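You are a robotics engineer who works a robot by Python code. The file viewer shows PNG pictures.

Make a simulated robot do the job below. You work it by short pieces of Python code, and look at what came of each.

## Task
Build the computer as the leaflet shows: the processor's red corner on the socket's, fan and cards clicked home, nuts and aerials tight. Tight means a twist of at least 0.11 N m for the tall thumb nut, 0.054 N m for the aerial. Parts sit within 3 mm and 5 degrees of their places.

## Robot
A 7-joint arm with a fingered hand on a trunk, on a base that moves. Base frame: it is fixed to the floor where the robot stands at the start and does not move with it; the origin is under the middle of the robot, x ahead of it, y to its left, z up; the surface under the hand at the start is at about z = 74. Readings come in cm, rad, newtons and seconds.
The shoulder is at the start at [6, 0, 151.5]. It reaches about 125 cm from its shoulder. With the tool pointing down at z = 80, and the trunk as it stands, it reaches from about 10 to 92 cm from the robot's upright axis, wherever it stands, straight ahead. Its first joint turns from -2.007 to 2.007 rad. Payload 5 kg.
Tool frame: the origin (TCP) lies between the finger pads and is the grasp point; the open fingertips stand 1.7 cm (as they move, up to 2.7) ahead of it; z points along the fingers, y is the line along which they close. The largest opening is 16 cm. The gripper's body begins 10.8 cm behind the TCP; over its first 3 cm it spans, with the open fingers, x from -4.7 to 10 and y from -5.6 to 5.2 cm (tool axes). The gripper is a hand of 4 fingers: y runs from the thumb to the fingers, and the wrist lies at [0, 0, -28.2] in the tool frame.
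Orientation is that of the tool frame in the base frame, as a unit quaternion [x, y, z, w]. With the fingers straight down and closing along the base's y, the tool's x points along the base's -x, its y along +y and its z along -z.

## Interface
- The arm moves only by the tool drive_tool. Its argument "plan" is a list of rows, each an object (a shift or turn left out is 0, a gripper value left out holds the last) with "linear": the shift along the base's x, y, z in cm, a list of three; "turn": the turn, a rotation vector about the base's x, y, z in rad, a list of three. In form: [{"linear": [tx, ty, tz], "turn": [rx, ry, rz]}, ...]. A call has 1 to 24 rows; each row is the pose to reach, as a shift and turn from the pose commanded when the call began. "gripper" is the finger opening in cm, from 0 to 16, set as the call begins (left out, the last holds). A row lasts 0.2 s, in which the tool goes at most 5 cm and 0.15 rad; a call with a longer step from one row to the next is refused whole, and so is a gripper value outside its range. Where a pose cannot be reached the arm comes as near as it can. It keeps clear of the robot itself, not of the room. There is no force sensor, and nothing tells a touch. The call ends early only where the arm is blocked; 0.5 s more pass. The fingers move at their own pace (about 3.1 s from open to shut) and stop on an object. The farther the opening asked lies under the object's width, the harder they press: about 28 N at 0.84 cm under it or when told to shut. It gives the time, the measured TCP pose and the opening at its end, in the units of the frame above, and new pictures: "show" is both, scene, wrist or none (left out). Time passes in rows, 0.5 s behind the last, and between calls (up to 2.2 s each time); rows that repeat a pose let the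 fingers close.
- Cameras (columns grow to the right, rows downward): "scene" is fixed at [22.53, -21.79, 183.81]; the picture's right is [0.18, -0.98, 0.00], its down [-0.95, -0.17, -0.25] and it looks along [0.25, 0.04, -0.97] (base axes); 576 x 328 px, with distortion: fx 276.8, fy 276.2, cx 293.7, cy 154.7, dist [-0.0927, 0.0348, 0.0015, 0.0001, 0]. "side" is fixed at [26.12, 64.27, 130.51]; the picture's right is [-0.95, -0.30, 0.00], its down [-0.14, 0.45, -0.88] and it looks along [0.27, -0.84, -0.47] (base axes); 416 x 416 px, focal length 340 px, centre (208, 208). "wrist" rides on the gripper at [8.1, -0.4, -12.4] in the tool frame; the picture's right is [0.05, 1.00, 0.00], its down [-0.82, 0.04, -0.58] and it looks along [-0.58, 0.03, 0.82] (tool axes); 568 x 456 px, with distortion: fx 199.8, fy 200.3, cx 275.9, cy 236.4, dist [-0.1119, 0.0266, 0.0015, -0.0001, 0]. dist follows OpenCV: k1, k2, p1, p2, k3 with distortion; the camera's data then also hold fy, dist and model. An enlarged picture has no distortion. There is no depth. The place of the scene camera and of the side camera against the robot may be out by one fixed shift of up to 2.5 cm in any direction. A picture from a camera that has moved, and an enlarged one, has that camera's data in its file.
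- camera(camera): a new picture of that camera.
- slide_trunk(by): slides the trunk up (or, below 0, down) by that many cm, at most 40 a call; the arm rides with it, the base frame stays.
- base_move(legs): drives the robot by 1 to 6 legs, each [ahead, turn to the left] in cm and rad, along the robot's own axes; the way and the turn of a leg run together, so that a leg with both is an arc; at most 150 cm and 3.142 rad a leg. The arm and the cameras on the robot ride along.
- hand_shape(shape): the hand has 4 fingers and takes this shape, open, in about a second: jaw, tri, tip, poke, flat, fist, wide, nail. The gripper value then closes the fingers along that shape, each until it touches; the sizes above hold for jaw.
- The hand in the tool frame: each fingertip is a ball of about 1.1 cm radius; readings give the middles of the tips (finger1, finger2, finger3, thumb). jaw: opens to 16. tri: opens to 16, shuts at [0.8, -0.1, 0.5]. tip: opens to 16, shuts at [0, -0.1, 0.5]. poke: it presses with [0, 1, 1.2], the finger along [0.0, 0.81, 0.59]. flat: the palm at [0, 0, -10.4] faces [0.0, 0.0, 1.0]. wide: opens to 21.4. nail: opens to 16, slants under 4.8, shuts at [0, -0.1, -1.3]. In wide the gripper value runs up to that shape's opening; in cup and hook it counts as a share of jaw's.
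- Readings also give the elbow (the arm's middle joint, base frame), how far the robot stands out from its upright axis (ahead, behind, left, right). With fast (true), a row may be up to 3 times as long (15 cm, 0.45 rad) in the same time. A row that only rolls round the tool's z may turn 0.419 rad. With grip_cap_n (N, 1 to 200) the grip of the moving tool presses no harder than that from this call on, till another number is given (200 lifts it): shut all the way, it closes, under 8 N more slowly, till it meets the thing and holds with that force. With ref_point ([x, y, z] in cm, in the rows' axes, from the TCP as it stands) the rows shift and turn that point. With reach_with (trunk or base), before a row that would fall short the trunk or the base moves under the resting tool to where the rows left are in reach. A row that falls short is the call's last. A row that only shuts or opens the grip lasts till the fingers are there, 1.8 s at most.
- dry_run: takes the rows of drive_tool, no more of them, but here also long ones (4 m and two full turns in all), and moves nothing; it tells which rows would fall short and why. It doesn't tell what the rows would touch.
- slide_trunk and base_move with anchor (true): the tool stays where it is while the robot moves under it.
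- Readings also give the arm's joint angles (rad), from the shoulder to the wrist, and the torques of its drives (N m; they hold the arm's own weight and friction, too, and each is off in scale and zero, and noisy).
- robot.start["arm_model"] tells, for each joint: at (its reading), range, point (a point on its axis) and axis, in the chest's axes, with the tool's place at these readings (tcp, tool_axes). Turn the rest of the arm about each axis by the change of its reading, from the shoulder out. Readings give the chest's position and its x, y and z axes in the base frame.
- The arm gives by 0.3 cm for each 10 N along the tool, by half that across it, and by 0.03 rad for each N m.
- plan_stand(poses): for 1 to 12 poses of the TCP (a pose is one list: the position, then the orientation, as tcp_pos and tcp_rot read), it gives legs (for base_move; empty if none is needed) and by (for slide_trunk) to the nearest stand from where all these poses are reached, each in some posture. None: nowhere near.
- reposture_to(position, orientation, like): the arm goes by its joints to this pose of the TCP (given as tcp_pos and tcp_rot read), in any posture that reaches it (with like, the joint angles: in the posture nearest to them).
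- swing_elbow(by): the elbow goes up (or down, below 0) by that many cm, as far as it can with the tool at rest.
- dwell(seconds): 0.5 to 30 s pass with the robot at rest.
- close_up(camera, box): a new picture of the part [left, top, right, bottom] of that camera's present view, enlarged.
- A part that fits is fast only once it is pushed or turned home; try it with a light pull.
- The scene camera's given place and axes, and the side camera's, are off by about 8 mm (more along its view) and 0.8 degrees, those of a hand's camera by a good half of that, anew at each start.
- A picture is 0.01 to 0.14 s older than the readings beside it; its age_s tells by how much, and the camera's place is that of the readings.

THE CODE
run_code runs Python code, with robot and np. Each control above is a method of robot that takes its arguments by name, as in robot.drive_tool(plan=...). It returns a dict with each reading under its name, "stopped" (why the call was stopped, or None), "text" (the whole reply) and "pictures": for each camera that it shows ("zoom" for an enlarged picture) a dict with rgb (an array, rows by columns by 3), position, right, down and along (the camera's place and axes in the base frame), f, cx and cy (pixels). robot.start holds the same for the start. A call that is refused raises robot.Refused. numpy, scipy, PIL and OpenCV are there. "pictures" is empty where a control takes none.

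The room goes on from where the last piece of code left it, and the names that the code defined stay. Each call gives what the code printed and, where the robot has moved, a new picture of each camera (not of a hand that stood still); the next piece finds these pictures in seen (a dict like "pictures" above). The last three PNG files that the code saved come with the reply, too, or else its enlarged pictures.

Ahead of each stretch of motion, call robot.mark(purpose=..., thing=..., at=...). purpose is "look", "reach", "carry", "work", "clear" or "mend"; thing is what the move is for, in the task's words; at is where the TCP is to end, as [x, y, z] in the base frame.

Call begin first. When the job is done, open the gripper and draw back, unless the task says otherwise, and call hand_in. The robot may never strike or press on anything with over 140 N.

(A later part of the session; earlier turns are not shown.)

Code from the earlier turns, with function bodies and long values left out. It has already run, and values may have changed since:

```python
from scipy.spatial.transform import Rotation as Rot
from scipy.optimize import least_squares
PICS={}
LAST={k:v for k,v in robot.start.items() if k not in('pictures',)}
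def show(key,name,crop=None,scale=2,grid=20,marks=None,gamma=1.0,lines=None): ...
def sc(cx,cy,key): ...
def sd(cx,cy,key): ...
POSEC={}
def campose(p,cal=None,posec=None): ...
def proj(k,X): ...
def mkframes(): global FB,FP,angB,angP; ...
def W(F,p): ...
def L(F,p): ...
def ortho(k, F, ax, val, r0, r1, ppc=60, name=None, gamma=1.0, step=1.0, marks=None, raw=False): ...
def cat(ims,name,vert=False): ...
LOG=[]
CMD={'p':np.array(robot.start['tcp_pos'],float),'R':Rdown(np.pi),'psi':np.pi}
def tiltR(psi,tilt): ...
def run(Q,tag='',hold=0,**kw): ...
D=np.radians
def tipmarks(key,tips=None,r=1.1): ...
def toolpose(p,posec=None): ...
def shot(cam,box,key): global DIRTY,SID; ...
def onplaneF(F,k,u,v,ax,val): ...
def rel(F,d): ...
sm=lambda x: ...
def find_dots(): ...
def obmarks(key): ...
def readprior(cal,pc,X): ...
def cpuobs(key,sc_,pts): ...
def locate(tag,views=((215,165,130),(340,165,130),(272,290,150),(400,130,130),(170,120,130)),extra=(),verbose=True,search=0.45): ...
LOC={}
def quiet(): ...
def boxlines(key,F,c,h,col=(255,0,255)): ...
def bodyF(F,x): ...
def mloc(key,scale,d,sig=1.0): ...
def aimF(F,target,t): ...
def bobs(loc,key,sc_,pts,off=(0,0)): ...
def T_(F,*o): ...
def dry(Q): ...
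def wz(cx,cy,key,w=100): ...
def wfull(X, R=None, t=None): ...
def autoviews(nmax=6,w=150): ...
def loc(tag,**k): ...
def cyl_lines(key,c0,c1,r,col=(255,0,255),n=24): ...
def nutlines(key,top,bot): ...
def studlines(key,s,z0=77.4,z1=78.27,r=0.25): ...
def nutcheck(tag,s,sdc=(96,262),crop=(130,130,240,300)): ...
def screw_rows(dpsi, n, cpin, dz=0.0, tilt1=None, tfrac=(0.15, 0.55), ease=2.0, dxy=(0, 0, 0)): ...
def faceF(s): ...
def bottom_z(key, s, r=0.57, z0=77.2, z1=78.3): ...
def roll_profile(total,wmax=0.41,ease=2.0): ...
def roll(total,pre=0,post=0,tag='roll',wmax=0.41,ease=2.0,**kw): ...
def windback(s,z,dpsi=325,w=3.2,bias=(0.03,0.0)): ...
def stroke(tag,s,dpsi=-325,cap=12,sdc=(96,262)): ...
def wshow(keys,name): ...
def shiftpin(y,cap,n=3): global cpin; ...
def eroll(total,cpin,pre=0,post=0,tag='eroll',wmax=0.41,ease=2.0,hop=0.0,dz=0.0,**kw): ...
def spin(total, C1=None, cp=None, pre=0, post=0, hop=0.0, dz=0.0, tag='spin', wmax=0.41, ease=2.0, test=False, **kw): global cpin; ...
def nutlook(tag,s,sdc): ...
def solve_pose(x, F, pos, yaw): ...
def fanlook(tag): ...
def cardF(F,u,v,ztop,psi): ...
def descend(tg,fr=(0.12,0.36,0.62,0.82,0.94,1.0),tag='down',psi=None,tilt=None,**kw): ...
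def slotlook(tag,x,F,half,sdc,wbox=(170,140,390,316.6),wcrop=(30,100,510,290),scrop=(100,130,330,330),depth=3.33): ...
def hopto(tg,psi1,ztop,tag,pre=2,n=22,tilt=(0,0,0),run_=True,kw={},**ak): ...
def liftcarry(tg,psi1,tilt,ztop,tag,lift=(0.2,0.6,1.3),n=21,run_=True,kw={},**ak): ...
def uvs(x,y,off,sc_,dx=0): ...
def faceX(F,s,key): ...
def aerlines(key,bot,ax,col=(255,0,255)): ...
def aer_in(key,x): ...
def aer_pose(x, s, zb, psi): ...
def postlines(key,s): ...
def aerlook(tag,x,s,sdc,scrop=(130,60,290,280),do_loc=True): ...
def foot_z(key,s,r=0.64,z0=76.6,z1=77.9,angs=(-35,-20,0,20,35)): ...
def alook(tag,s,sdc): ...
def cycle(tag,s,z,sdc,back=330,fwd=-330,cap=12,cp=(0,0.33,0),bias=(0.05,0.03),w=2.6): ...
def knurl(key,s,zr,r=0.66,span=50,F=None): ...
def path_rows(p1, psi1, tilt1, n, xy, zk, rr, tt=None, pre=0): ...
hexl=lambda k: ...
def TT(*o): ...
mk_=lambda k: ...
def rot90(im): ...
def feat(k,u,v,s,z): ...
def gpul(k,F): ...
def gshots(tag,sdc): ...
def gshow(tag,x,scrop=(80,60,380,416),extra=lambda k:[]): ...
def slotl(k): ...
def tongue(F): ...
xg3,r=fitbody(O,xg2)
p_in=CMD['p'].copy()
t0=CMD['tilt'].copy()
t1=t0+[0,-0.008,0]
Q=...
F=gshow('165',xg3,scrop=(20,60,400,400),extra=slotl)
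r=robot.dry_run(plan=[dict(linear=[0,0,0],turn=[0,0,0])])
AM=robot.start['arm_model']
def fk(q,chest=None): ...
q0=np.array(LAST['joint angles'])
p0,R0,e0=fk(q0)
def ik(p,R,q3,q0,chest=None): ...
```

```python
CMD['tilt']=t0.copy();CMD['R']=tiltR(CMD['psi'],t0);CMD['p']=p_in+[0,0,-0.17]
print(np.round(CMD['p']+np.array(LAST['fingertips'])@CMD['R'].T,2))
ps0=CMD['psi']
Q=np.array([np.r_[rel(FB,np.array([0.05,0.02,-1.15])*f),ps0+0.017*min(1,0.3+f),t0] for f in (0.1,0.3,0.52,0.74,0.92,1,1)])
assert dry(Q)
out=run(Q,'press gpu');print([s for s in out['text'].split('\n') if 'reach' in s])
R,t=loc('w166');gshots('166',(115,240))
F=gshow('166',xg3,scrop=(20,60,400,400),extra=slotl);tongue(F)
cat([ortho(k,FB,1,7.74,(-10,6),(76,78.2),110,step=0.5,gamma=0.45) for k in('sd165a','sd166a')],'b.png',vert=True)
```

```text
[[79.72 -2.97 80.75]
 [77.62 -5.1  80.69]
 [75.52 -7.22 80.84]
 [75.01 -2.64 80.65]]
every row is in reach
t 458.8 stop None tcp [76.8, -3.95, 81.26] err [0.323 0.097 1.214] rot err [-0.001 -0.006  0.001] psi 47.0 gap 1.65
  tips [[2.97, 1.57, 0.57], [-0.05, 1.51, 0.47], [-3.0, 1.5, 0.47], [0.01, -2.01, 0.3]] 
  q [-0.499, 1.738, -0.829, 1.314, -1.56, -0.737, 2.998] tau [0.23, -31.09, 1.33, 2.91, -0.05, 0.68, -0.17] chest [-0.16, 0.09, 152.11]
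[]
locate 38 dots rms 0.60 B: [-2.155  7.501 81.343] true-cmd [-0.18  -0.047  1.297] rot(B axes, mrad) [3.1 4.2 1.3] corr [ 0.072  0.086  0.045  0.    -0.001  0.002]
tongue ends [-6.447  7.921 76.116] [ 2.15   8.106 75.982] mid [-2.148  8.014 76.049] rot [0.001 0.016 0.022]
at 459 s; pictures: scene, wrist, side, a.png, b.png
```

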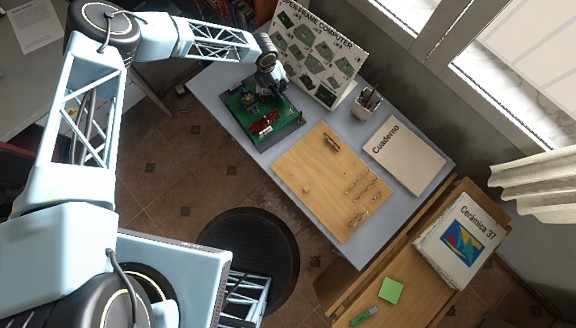

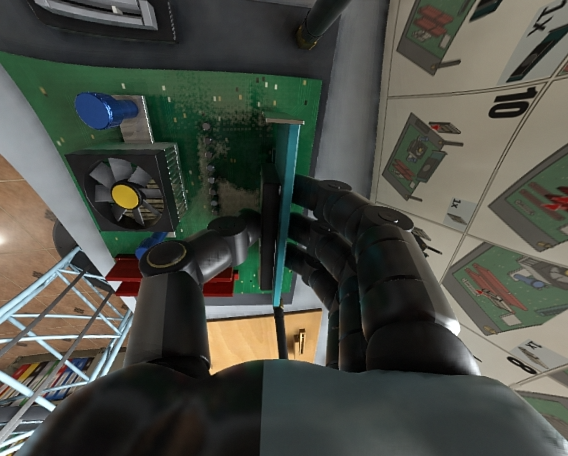

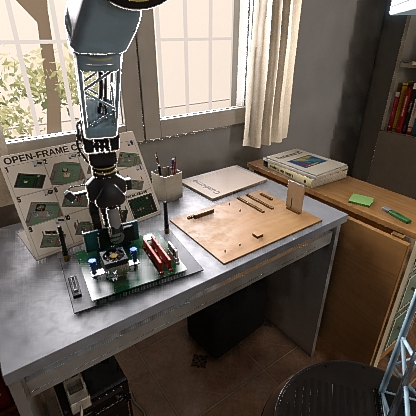

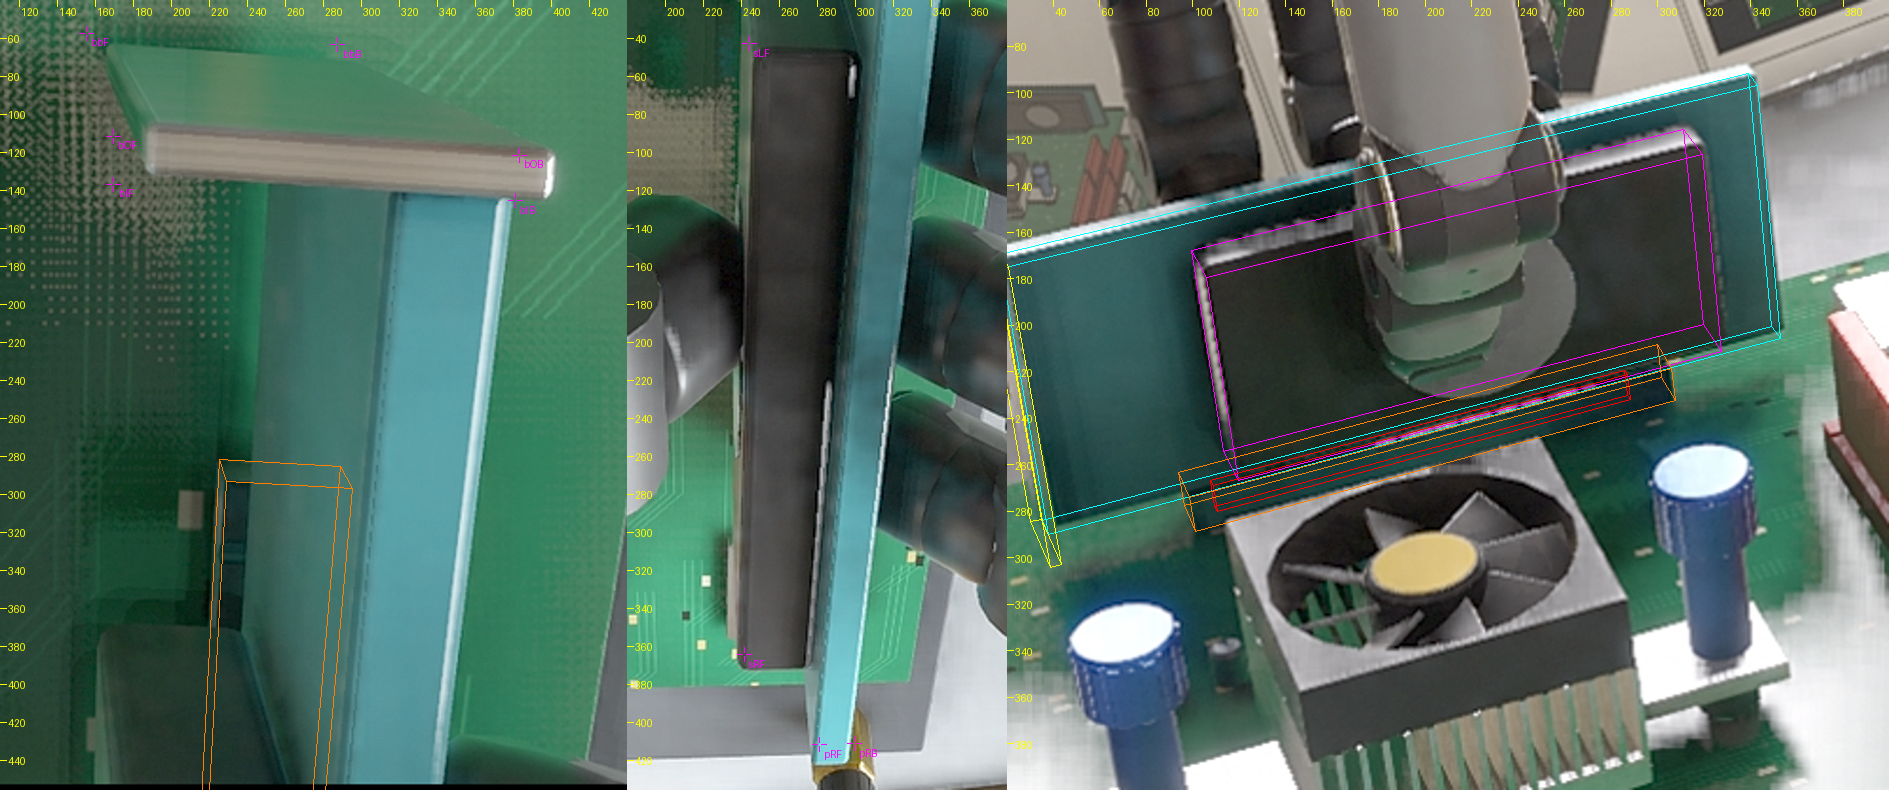

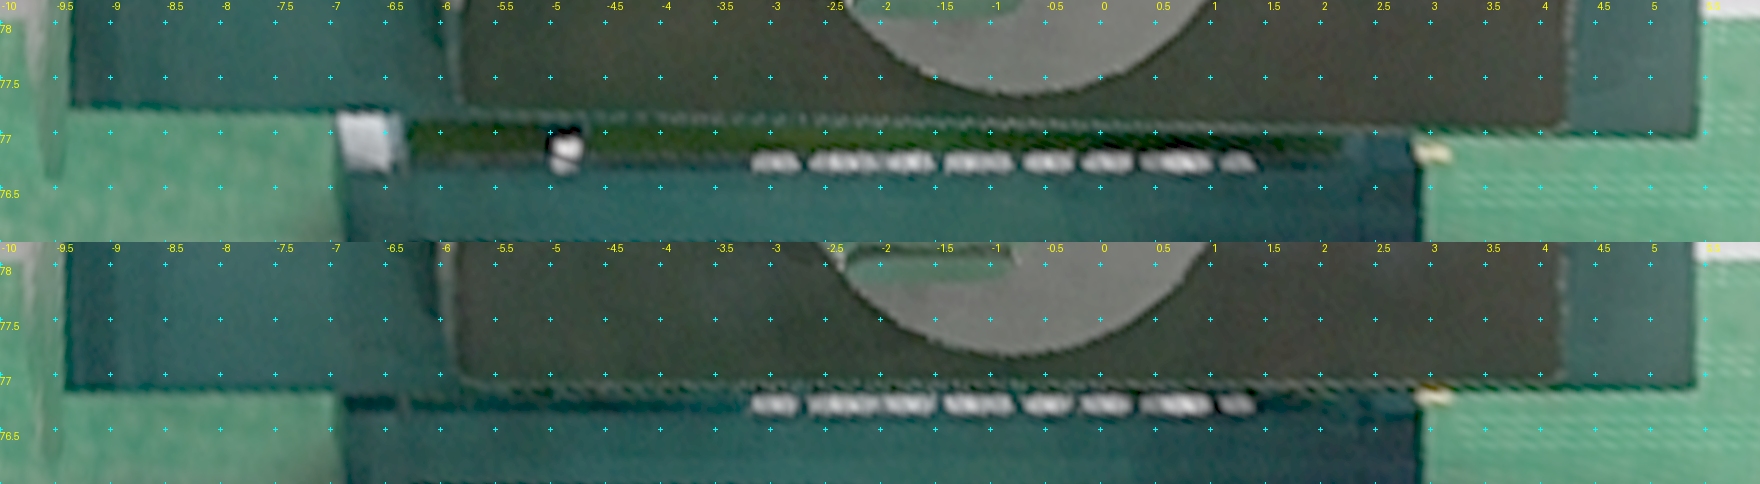

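```python
Q=np.array([np.r_[rel(FB,np.array([0.03,0.0,1.15])*f),CMD['psi'],CMD['tilt']] for f in (0.5,1)])
assert dry(Q);run(Q,'unload')
Q=np.array([np.r_[rel(FB,np.array([0.0,0.0,0.9])*f),CMD['psi'],CMD['tilt']] for f in (0,0,0,0.25,0.65,1)])
assert dry(Q);run(Q,'pull gpu',gripper=0,grip_cap_n=5)
R,t=loc('w167');gshots('167',(115,240))
cat([ortho(k,FB,1,7.74,(-10,6),(76,80),110,step=0.5,gamma=0.45) for k in('sd166a','sd167a')],'b.png',vert=True)
```

```text
every row is in reach
t 459.5 stop None tcp [76.73, -3.97, 81.26] err [0.274 0.098 0.064] rot err [-0.002 -0.002  0.002] psi 47.0 gap 1.64
  tips [[2.97, 1.57, 0.57], [0.1, 1.42, 0.53], [-3.0, 1.5, 0.47], [0.01, -2.01, 0.3]] 
  q [-0.503, 1.733, -0.829, 1.325, -1.56, -0.735, 2.995] tau [-1.1, -45.34, -6.7, 3.85, -0.3, 0.14, -0.16] chest [0.05, 0.0, 152.06]
every row is in reach
t 461.0 stop None tcp [76.58, -3.91, 81.99] err [ 0.124  0.158 -0.106] rot err [-0.001 -0.001  0.005] psi 47.0 gap 1.49
  tips [[2.98, 1.56, 0.69], [0.02, 1.56, 0.67], [-3.06, 1.61, 0.55], [0.02, -2.23, 0.42]] 
  q [-0.504, 1.723, -0.831, 1.337, -1.56, -0.74, 2.986] tau [-1.09, -51.68, -8.93, 2.13, 0.02, 0.19, -0.06] chest [0.07, -0.01, 152.09]
locate 41 dots rms 0.55 B: [-2.068  7.511 81.965] true-cmd [-0.123 -0.038 -0.13 ] rot(B axes, mrad) [1.6 2.5 3. ] corr [ 0.104 -0.013 -0.194 -0.001 -0.001  0.001]
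at 461 s; pictures: scene, wrist, side, b.png
```

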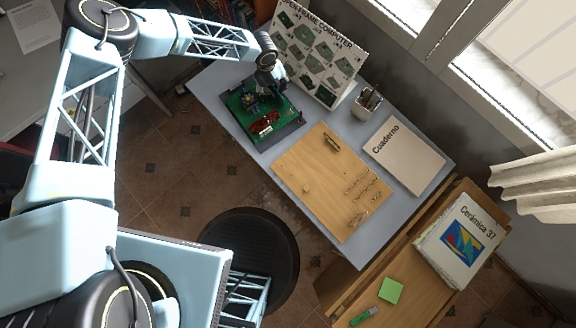

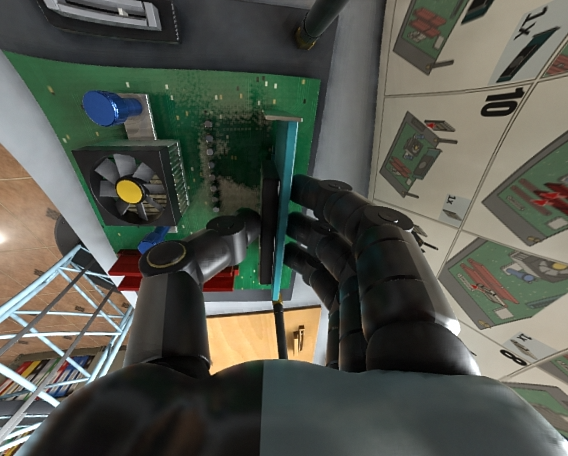

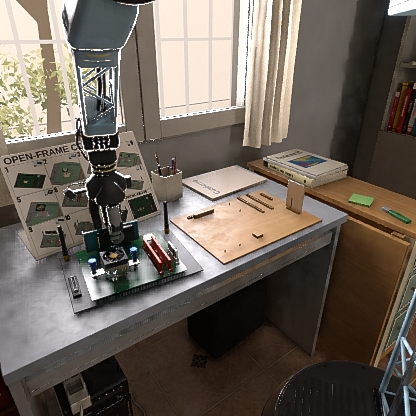

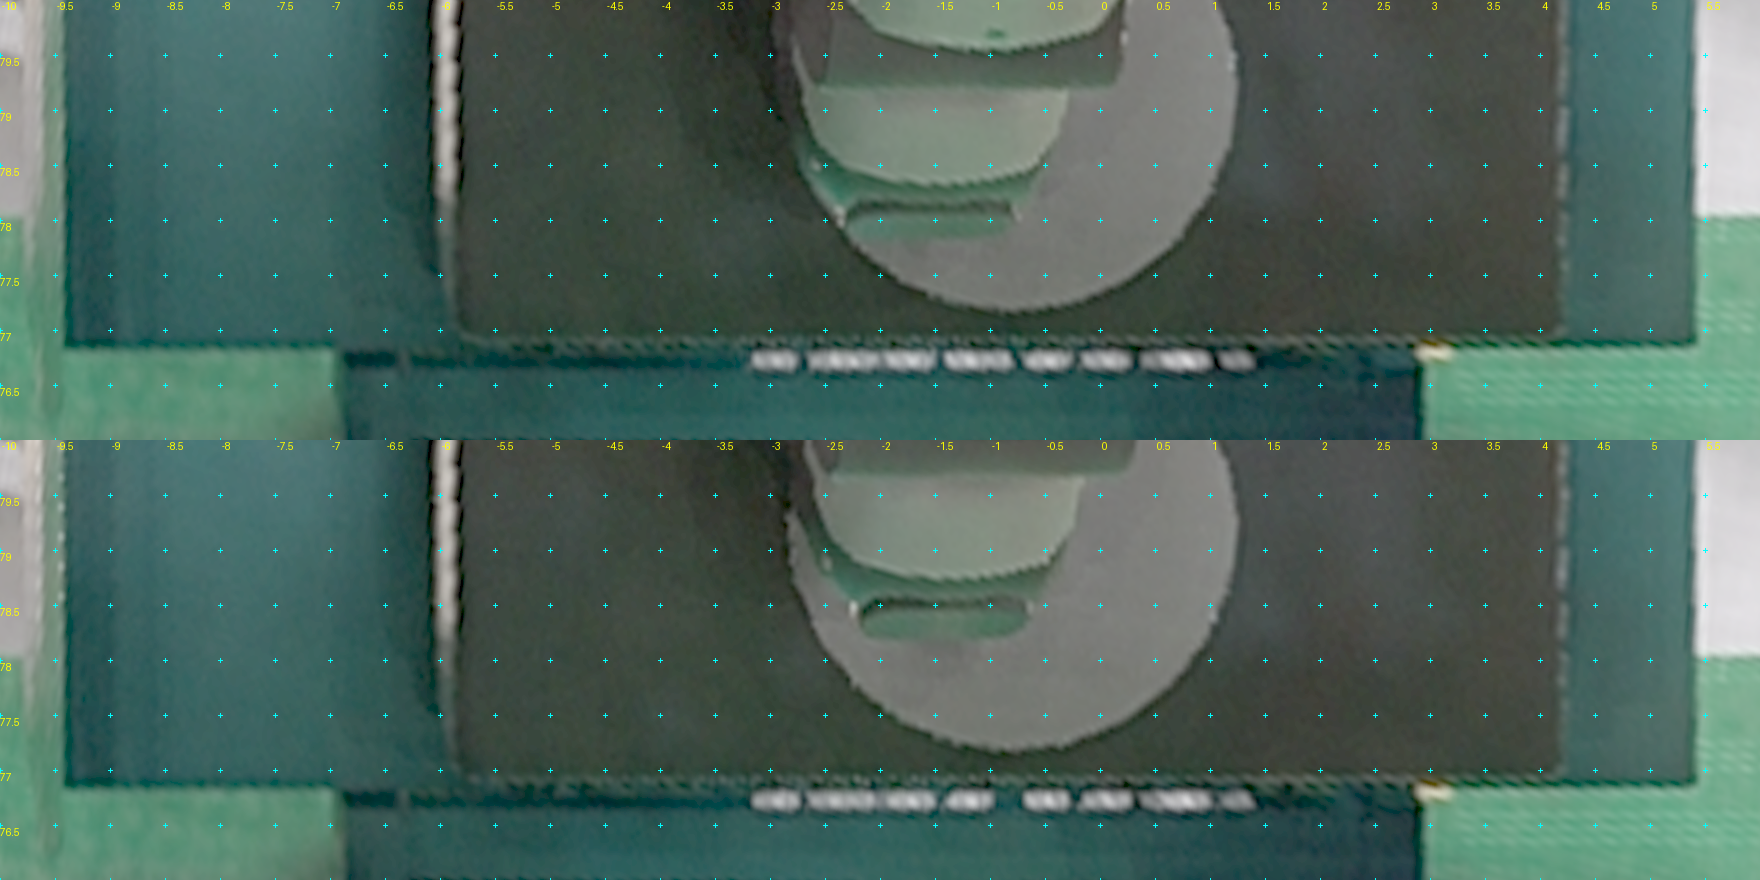

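```python
sd(296,196,'sd168s');sc(358,218,'sc168s')
kk=[k for k in PICS if all(0<x<lim for x,lim in zip(proj(k,W(FP,[17.5,-5,78])),PICS[k]['rgb'].shape[1::-1])) and ((W(FP,[17.5,-5,78])-campose(PICS[k])[1])@campose(PICS[k])[0])[2]>0];print([(k,np.round(L(FP,campose(PICS[k])[1])).tolist(),PICS[k]['stop'] in POSEC) for k in kk if PICS[k]['cam']=='wrist'])
cat([ortho(k,FP,0,17.16,(-9.5,-0.5),(74.3,86.3),65,step=1,gamma=0.7) for k in('sd168s','w144e','w120s')],'a.png')
ks=[k for k in PICS if PICS[k]['cam']=='wrist' and PICS[k]['stop'] in LOC and all(all(5<x<lim for x,lim in zip(proj(k,W(FB,[-14.78,v,76.8])),(563,451))) for v in(-6.8,-0.3)) and ((W(FB,[-14.78,-3,76.8])-campose(PICS[k])[1])@campose(PICS[k])[0])[2]>0];print([(k,np.round(L(FB,campose(PICS[k])[1])).tolist()) for k in ks])
```

```text
[('w0a', [41.0, 1.0, 116.0], True), ('w0b', [41.0, 1.0, 116.0], True), ('w1b', [18.0, -3.0, 102.0], True), ('w2b', [18.0, -3.0, 102.0], True), ('w3w', [18.0, -4.0, 89.0], True), ('w91h', [-50.0, -3.0, 94.0], True), ('w105a', [-0.0, 7.0, 94.0], True), ('w106a', [-0.0, 7.0, 91.0], True), ('w107a', [-0.0, 7.0, 91.0], False), ('w114s', [4.0, 7.0, 91.0], True), ('w120a', [26.0, 9.0, 100.0], False), ('w120s', [26.0, 9.0, 100.0], False), ('w144e', [10.0, 13.0, 100.0], True)]
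[('w22a', [-7.0, 5.0, 96.0]), ('w22w', [-7.0, 5.0, 96.0]), ('w29_2', [-17.0, -6.0, 94.0]), ('w96a', [5.0, -2.0, 95.0]), ('w97a', [5.0, -2.0, 94.0]), ('w98a', [5.0, -2.0, 94.0]), ('w99a', [5.0, -2.0, 94.0]), ('w100a', [5.0, -2.0, 95.0]), ('w101a', [5.0, -2.0, 94.0]), ('w103_1', [5.0, -2.0, 94.0]), ('w103a', [5.0, -2.0, 94.0]), ('w104a', [5.0, -2.0, 94.0]), ('w124_0', [19.0, -5.0, 93.0]), ('w125_0', [19.0, -5.0, 92.0]), ('w126_0', [19.0, -5.0, 93.0]), ('w134o_1', [-23.0, 9.0, 94.0]), ('w135o_1', [-23.0, 9.0, 93.0]), ('w136o_1', [-23.0, 9.0, 93.0]), ('w151_0', [22.0, 7.0, 94.0])]
at 461 s; pictures: a.png
```

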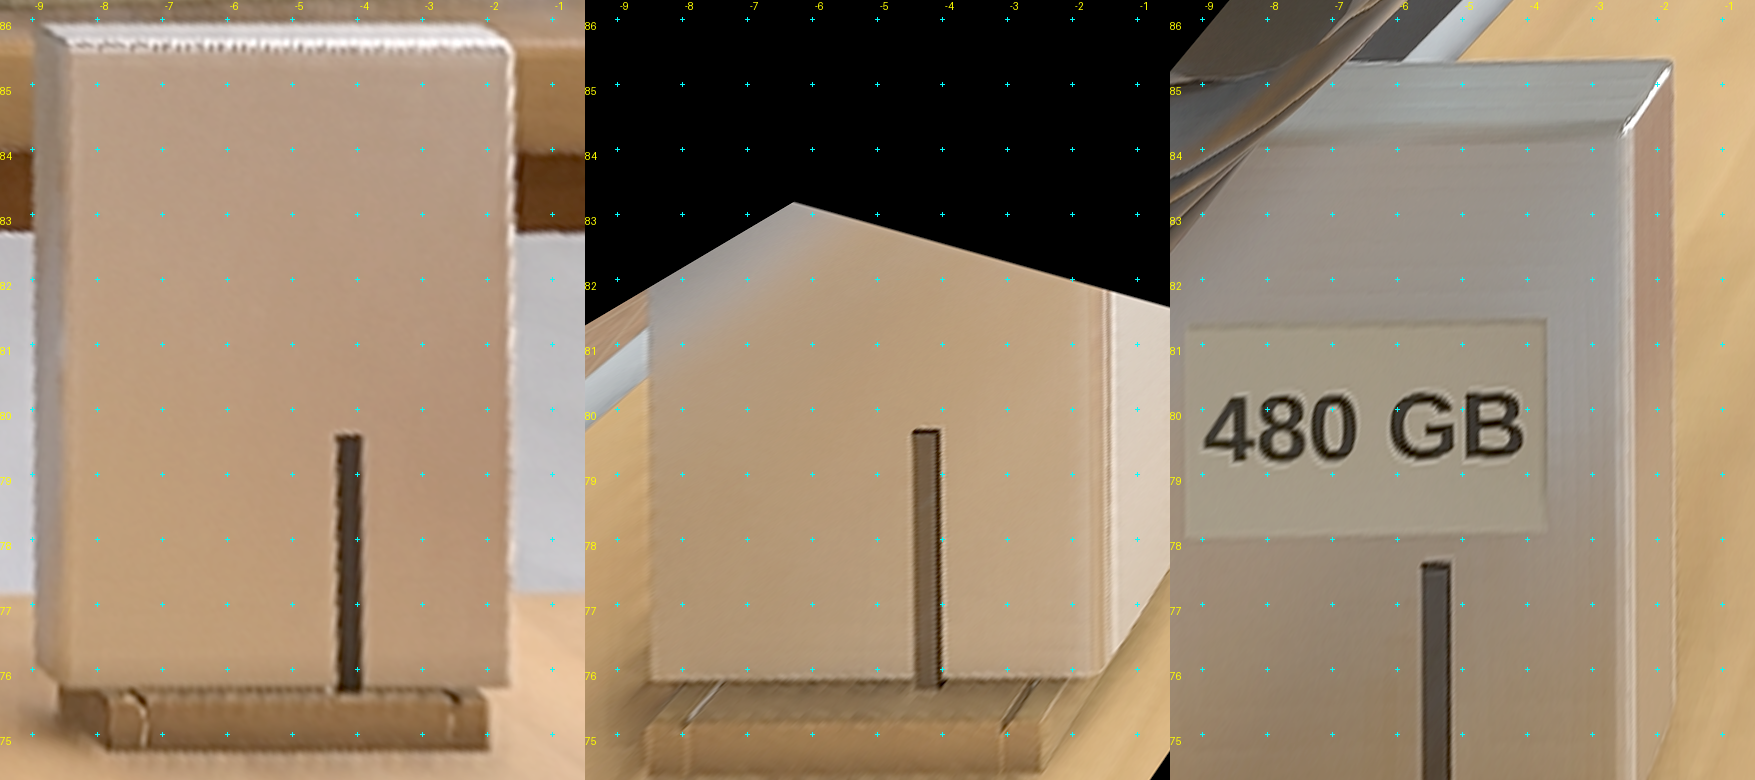

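```python
cat([rot90(ortho(k,FB,2,76.8,(-15.8,-13.8),(-7.5,0.5),200,step=0.5,gamma=0.6)) for k in ('w29_2','w135o_1','w22a')],'a.png',vert=True)
cat([show('sd168s',None,crop=(120,80,300,330),scale=3.2,gamma=0.8),show('sc168s',None,crop=(200,60,400,260),scale=4,gamma=0.8),show('w1b',None,scale=1.2,gamma=0.8)],'b.png')
```

```text
at 461 s; pictures: a.png
```

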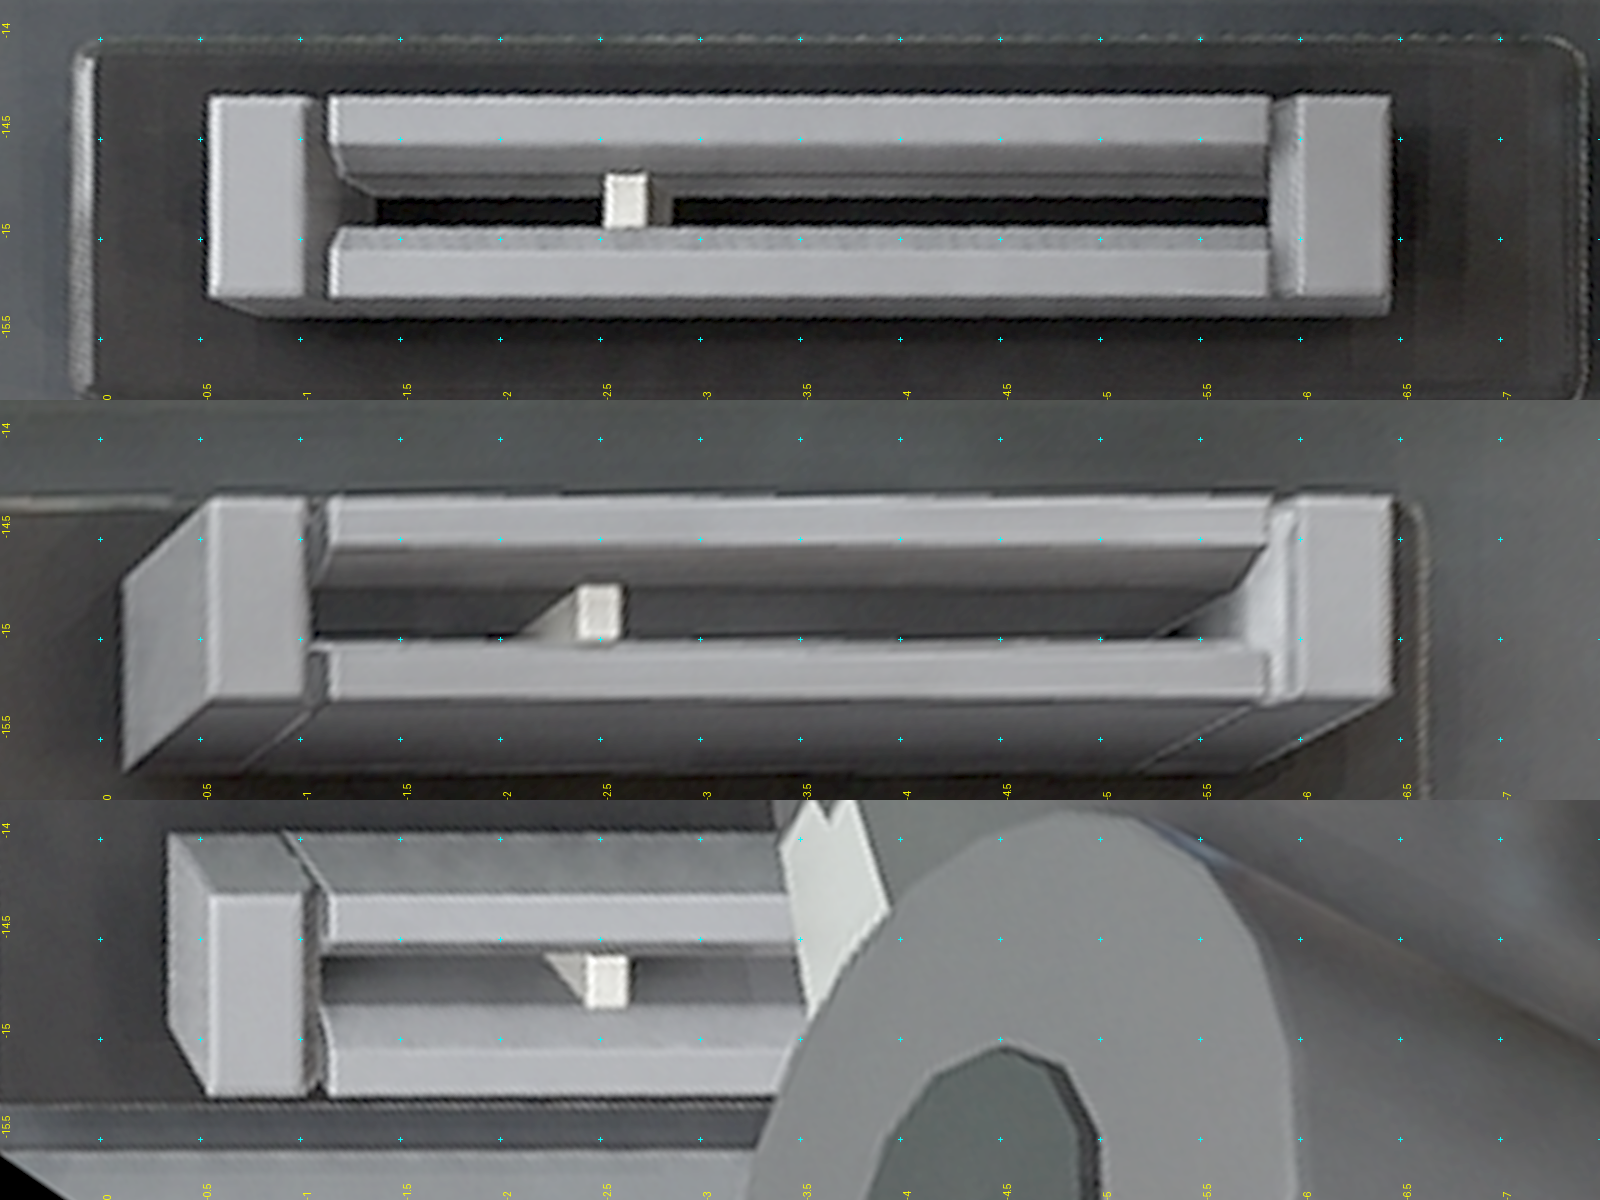

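```python
psiS=D(143.24);tlS=np.array([-0.11,0,0]);cpS=np.array([0,-0.08,0.48])
gS=W(FP,[17.48,-5.02,82.0])-tiltR(psiS,tlS)@cpS
tg=gS+[0,0,5.6]
Q=path_rows(tg,psiS,tlS,22,(3,22),[(7,90.0),(16,90.0),(22,tg[2])],(4,20),(6,20),pre=2)
print(np.round(np.c_[L(FB,Q[:,:3]),np.degrees(Q[:,3])],1));assert dry(Q)
robot.mark(purpose='reach',thing='SSD',at=[float(x) for x in gS])
out=run(Q,'above ssd',gripper=3.4);print([s for s in out['text'].split('\n') if 'reach' in s])
Fs=cardF(FP,17.48,-5.02,85.5,psiS)
def ssdl(k,F): return boxlines(k,F,[0,0,4.89],[3.42,0.34,4.89],(0,255,255))+boxlines(k,F,[0,0,10.08],[2.27,0.1,0.3],(255,0,0))
shot('wrist',[185,120,365,264.5],'w169a');sd(296,190,'sd169a');sd(115,240,'sd169g')
cat([show('w169a',None,scale=1.8,gamma=0.8,lines=ssdl('w169a',Fs)),show('sd169a',None,crop=(80,0,340,416),scale=1.97,gamma=0.8,lines=ssdl('sd169a',Fs))],'a.png')
ortho('sd169g',FB,1,7.74,(-10.5,6),(75.5,84),90,step=1,gamma=0.5,name='b.png')
```

```text
24 rows; max step 3.88 cm 0.112 rad
[[ -1.9   7.5  82.1  47. ]
 [ -1.9   7.5  82.1  47. ]
 [ -1.9   7.5  82.5  47. ]
 [ -1.9   7.5  83.7  47. ]
 [ -1.9   7.5  85.2  47. ]
 [ -1.    7.5  86.9  47. ]
 [  0.9   7.3  88.4  50.3]
 [  3.8   7.1  89.6  56.7]
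 [  7.7   6.8  90.   63.1]
 [ 11.5   6.4  90.   69.5]
 [ 15.3   6.1  90.   75.9]
 [ 19.2   5.8  90.   82.3]
 [ 23.    5.5  90.   88.7]
 [ 26.9   5.2  90.   95.1]
 [ 30.7   4.9  90.  101.6]
 [ 34.6   4.6  90.  108. ]
 [ 38.4   4.2  90.  114.4]
 [ 42.2   3.9  90.  120.8]
 [ 46.1   3.6  89.9 127.2]
 [ 49.9   3.3  89.5 133.6]
 [ 53.8   3.   89.  140. ]
 [ 56.6   2.7  88.6 143.2]
 [ 58.6   2.6  88.2 143.2]
 [ 59.5   2.5  88.1 143.2]]
every row is in reach
t 467.3 stop None tcp [30.38, -44.65, 88.13] err [0.043 0.375 0.044] rot err [ 0.004 -0.001  0.004] psi 143.2 gap 3.45
  tips [[3.0, 2.81, 0.73], [0.01, 2.67, 0.49], [-2.98, 2.69, 0.64], [0.06, -2.94, 0.39]] 
  q [0.162, 1.899, -1.059, 1.883, -1.077, -1.337, -0.012] tau [-1.47, -37.47, -8.39, 8.68, -0.02, -0.09, 0.03] chest [-0.05, -0.1, 151.86]
[]
at 467 s; pictures: scene, wrist, side, a.png, b.png
```

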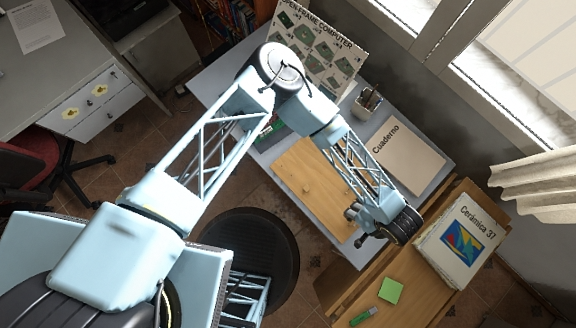

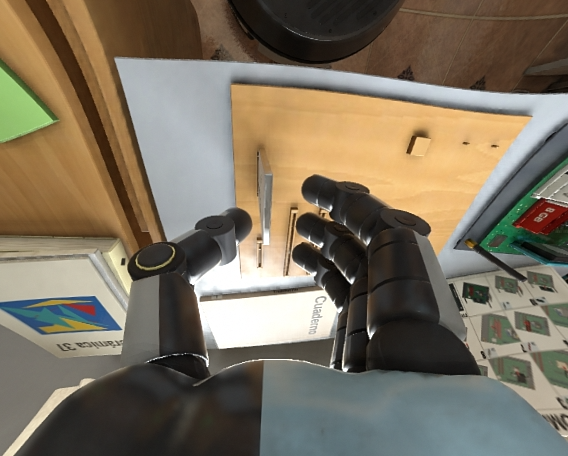

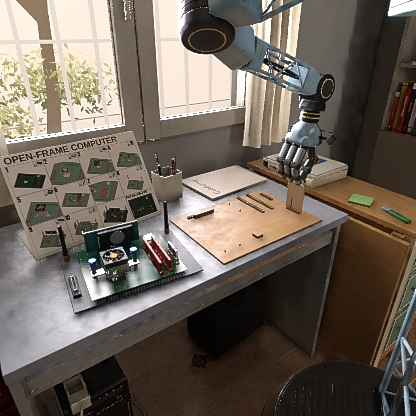

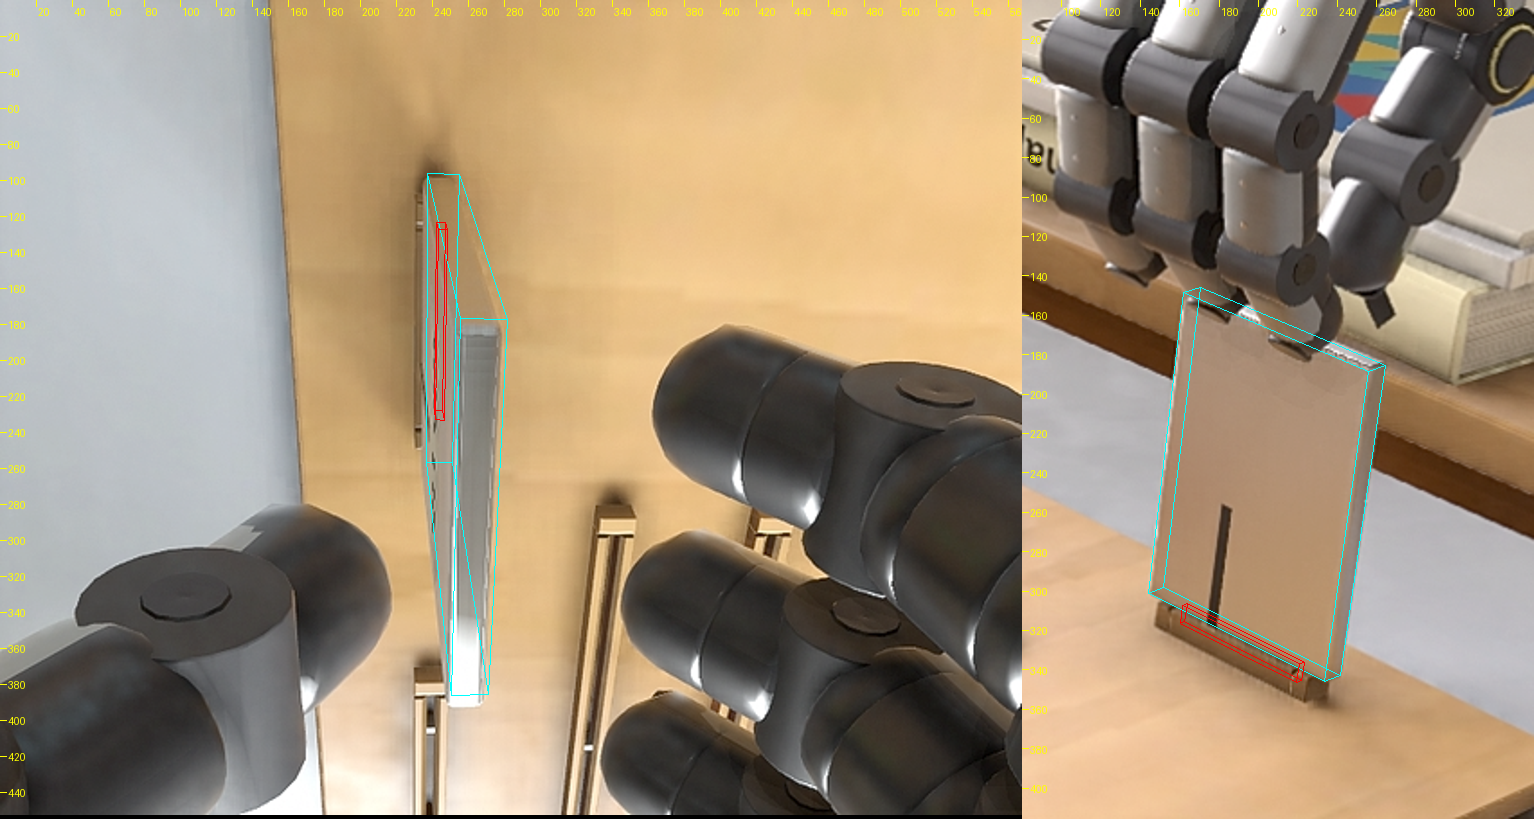

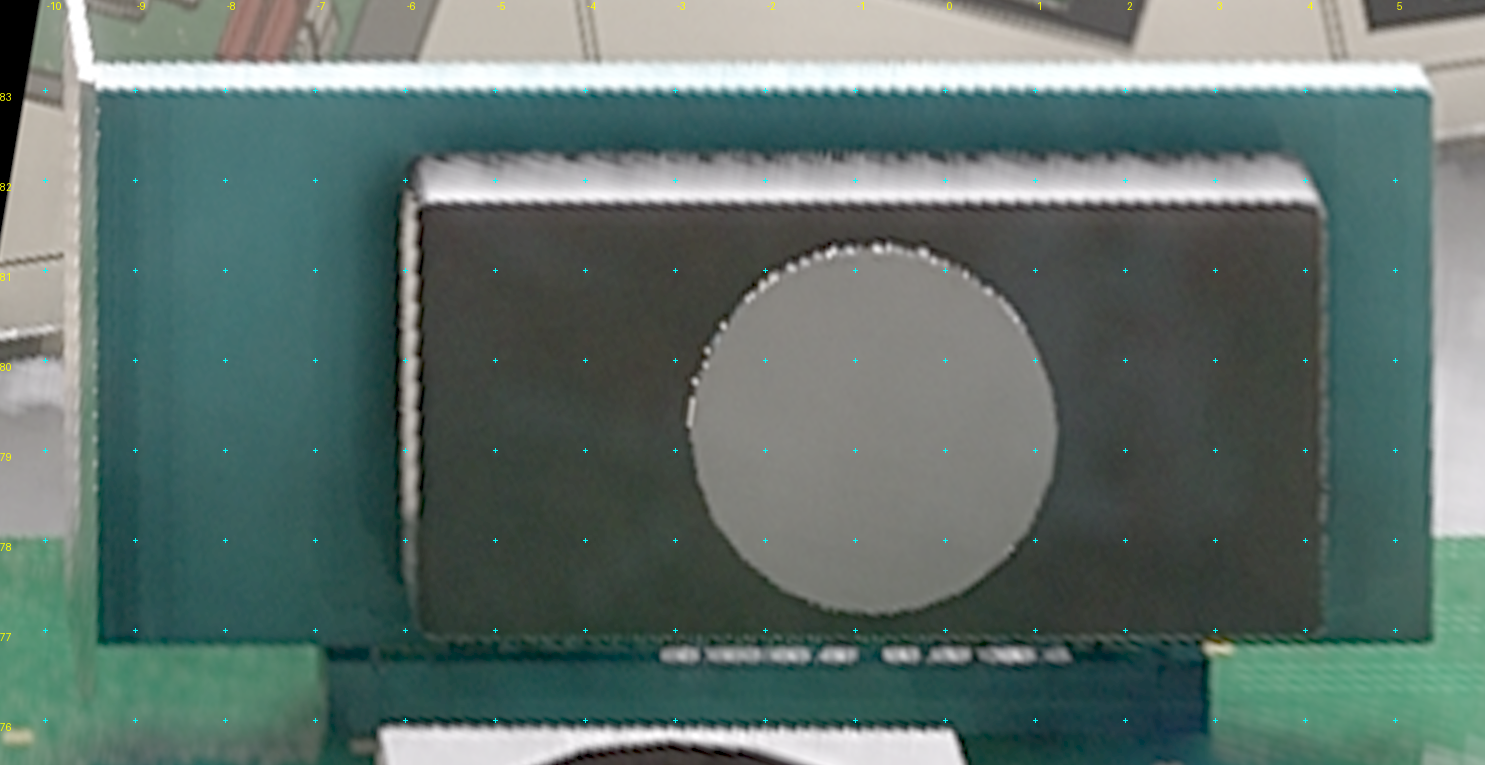

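```python
a1=onplaneF(FP,'w169a',480/1.8,323/1.8,2,85.5);a2=onplaneF(FP,'w169a',465/1.8,708/1.8,2,85.5);print(a1,a2,(a1+a2)/2)
print('holder ends',onplaneF(FP,'w169a',418/1.8,200/1.8,2,75.63),onplaneF(FP,'w169a',418/1.8,447/1.8,2,75.63))
R,t=toolpose(PICS['w169a']);print('raw tcp',L(FP,t),'cmd',L(FP,CMD['p']),'read',L(FP,np.array(LAST['tcp_pos'])))
mid=(a1+a2)/2;dcard=np.array([mid[0]-17.48,mid[1]+5.02,0])
off=(t-CMD['p'])@FP[1]-dcard;print('hand relative to card, minus cmd',off)
```

```text
[17.543 -8.382 85.5  ] [17.568 -1.299 85.5  ] [17.556 -4.841 85.5  ]
holder ends [18.031 -7.872 75.63 ] [18.022 -1.984 75.63 ]
raw tcp [17.308 -5.083 88.249] cmd [17.453 -5.02  88.086] read [17.127 -5.211 88.13 ]
hand relative to card, minus cmd [-0.221 -0.242  0.163]
at 467 s; pictures: none, as the robot has not moved
```

```python
descend(gS+FP[1]@np.array([0.12,0.13,0]),fr=(0.1,0.32,0.6,0.83,0.96,1.0),tag='ssd down')
shot('wrist',[185,130,365,274.5],'w170a');shot('wrist',[215,200,345,304.4],'w170b');sd(296,193,'sd170a')
Fs=cardF(FP,17.53,-4.93,85.62,psiS)
def ssdl(k,F): return boxlines(k,F,[0,0,4.95],[3.44,0.34,4.95],(0,255,255))+boxlines(k,F,[0,0,10.2],[2.27,0.1,0.3],(255,0,0))
cat([show('w170a',None,crop=(130,0,430,456),scale=1.9,gamma=0.8),show('w170a',None,crop=(130,0,430,456),scale=1.9,gamma=0.8,lines=ssdl('w170a',Fs)+tipmarks('w170a')),show('sd170a',None,crop=(80,0,340,416),scale=2.08,gamma=0.8,lines=ssdl('sd170a',Fs))],'a.png')
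```

```text
t 468.9 stop None tcp [30.39, -45.07, 82.3] err [ 0.02   0.129 -0.186] rot err [ 0.004 -0.001  0.004] psi 143.2 gap 3.45
  tips [[3.0, 2.81, 0.73], [0.01, 2.67, 0.49], [-2.98, 2.69, 0.64], [0.06, -2.94, 0.39]] 
  q [0.223, 1.906, -0.974, 1.784, -1.068, -1.22, -0.023] tau [-1.5, -37.61, -8.69, 10.06, 0.1, -0.35, -0.1] chest [0.01, 0.02, 151.75]
at 469 s; pictures: scene, wrist, side, a.png
```

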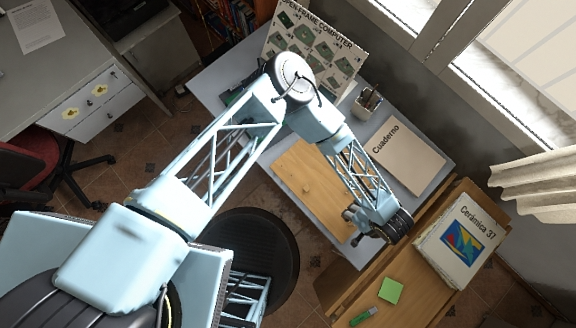

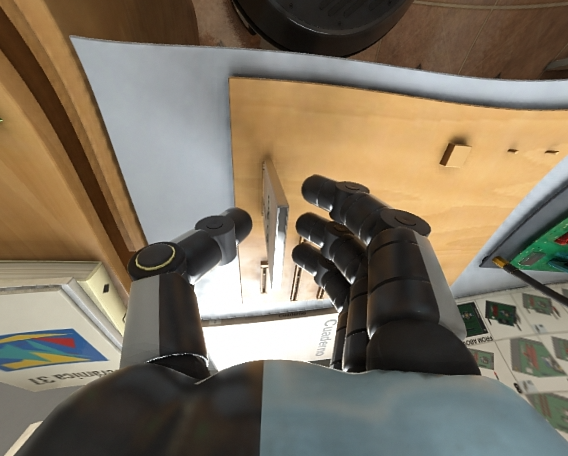

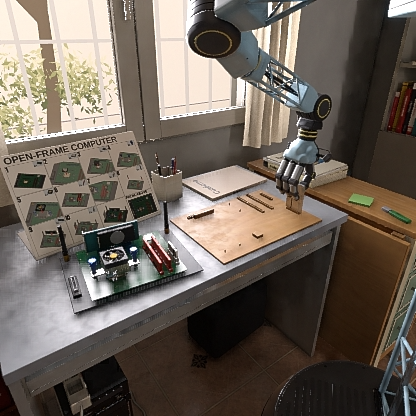

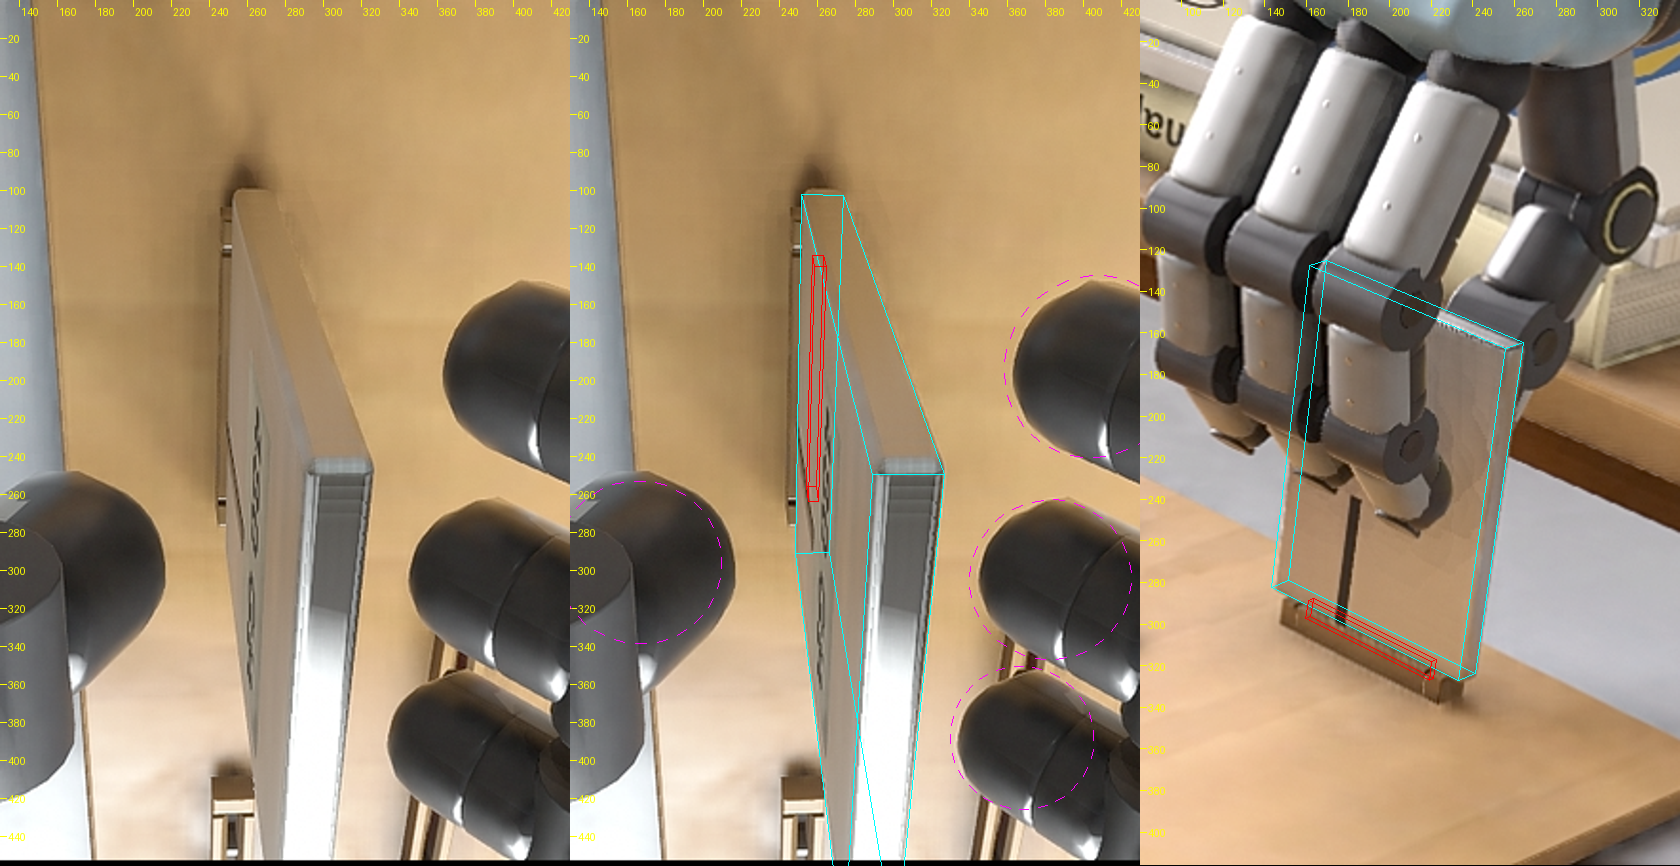

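```python
wz(270,185,'w170c',95);wz(277,245,'w170d',95)
cat([show('w170c',None,crop=(180,20,420,440),scale=2.2,gamma=0.9),show('w170d',None,crop=(180,0,420,420),scale=2.2,gamma=1.2),ortho('w170a',FP,2,75.63,(16.5,19),(-9,-1),115,step=0.5,gamma=0.9)],'a.png')
R,t=toolpose(PICS['w170a']);print('raw tcp',L(FP,t),'cam',L(FP,campose(PICS['w170a'])[1]))
```

```text
raw tcp [17.528 -4.983 82.46 ] cam [ 19.271 -13.279  95.071]
at 469 s; pictures: a.png
```

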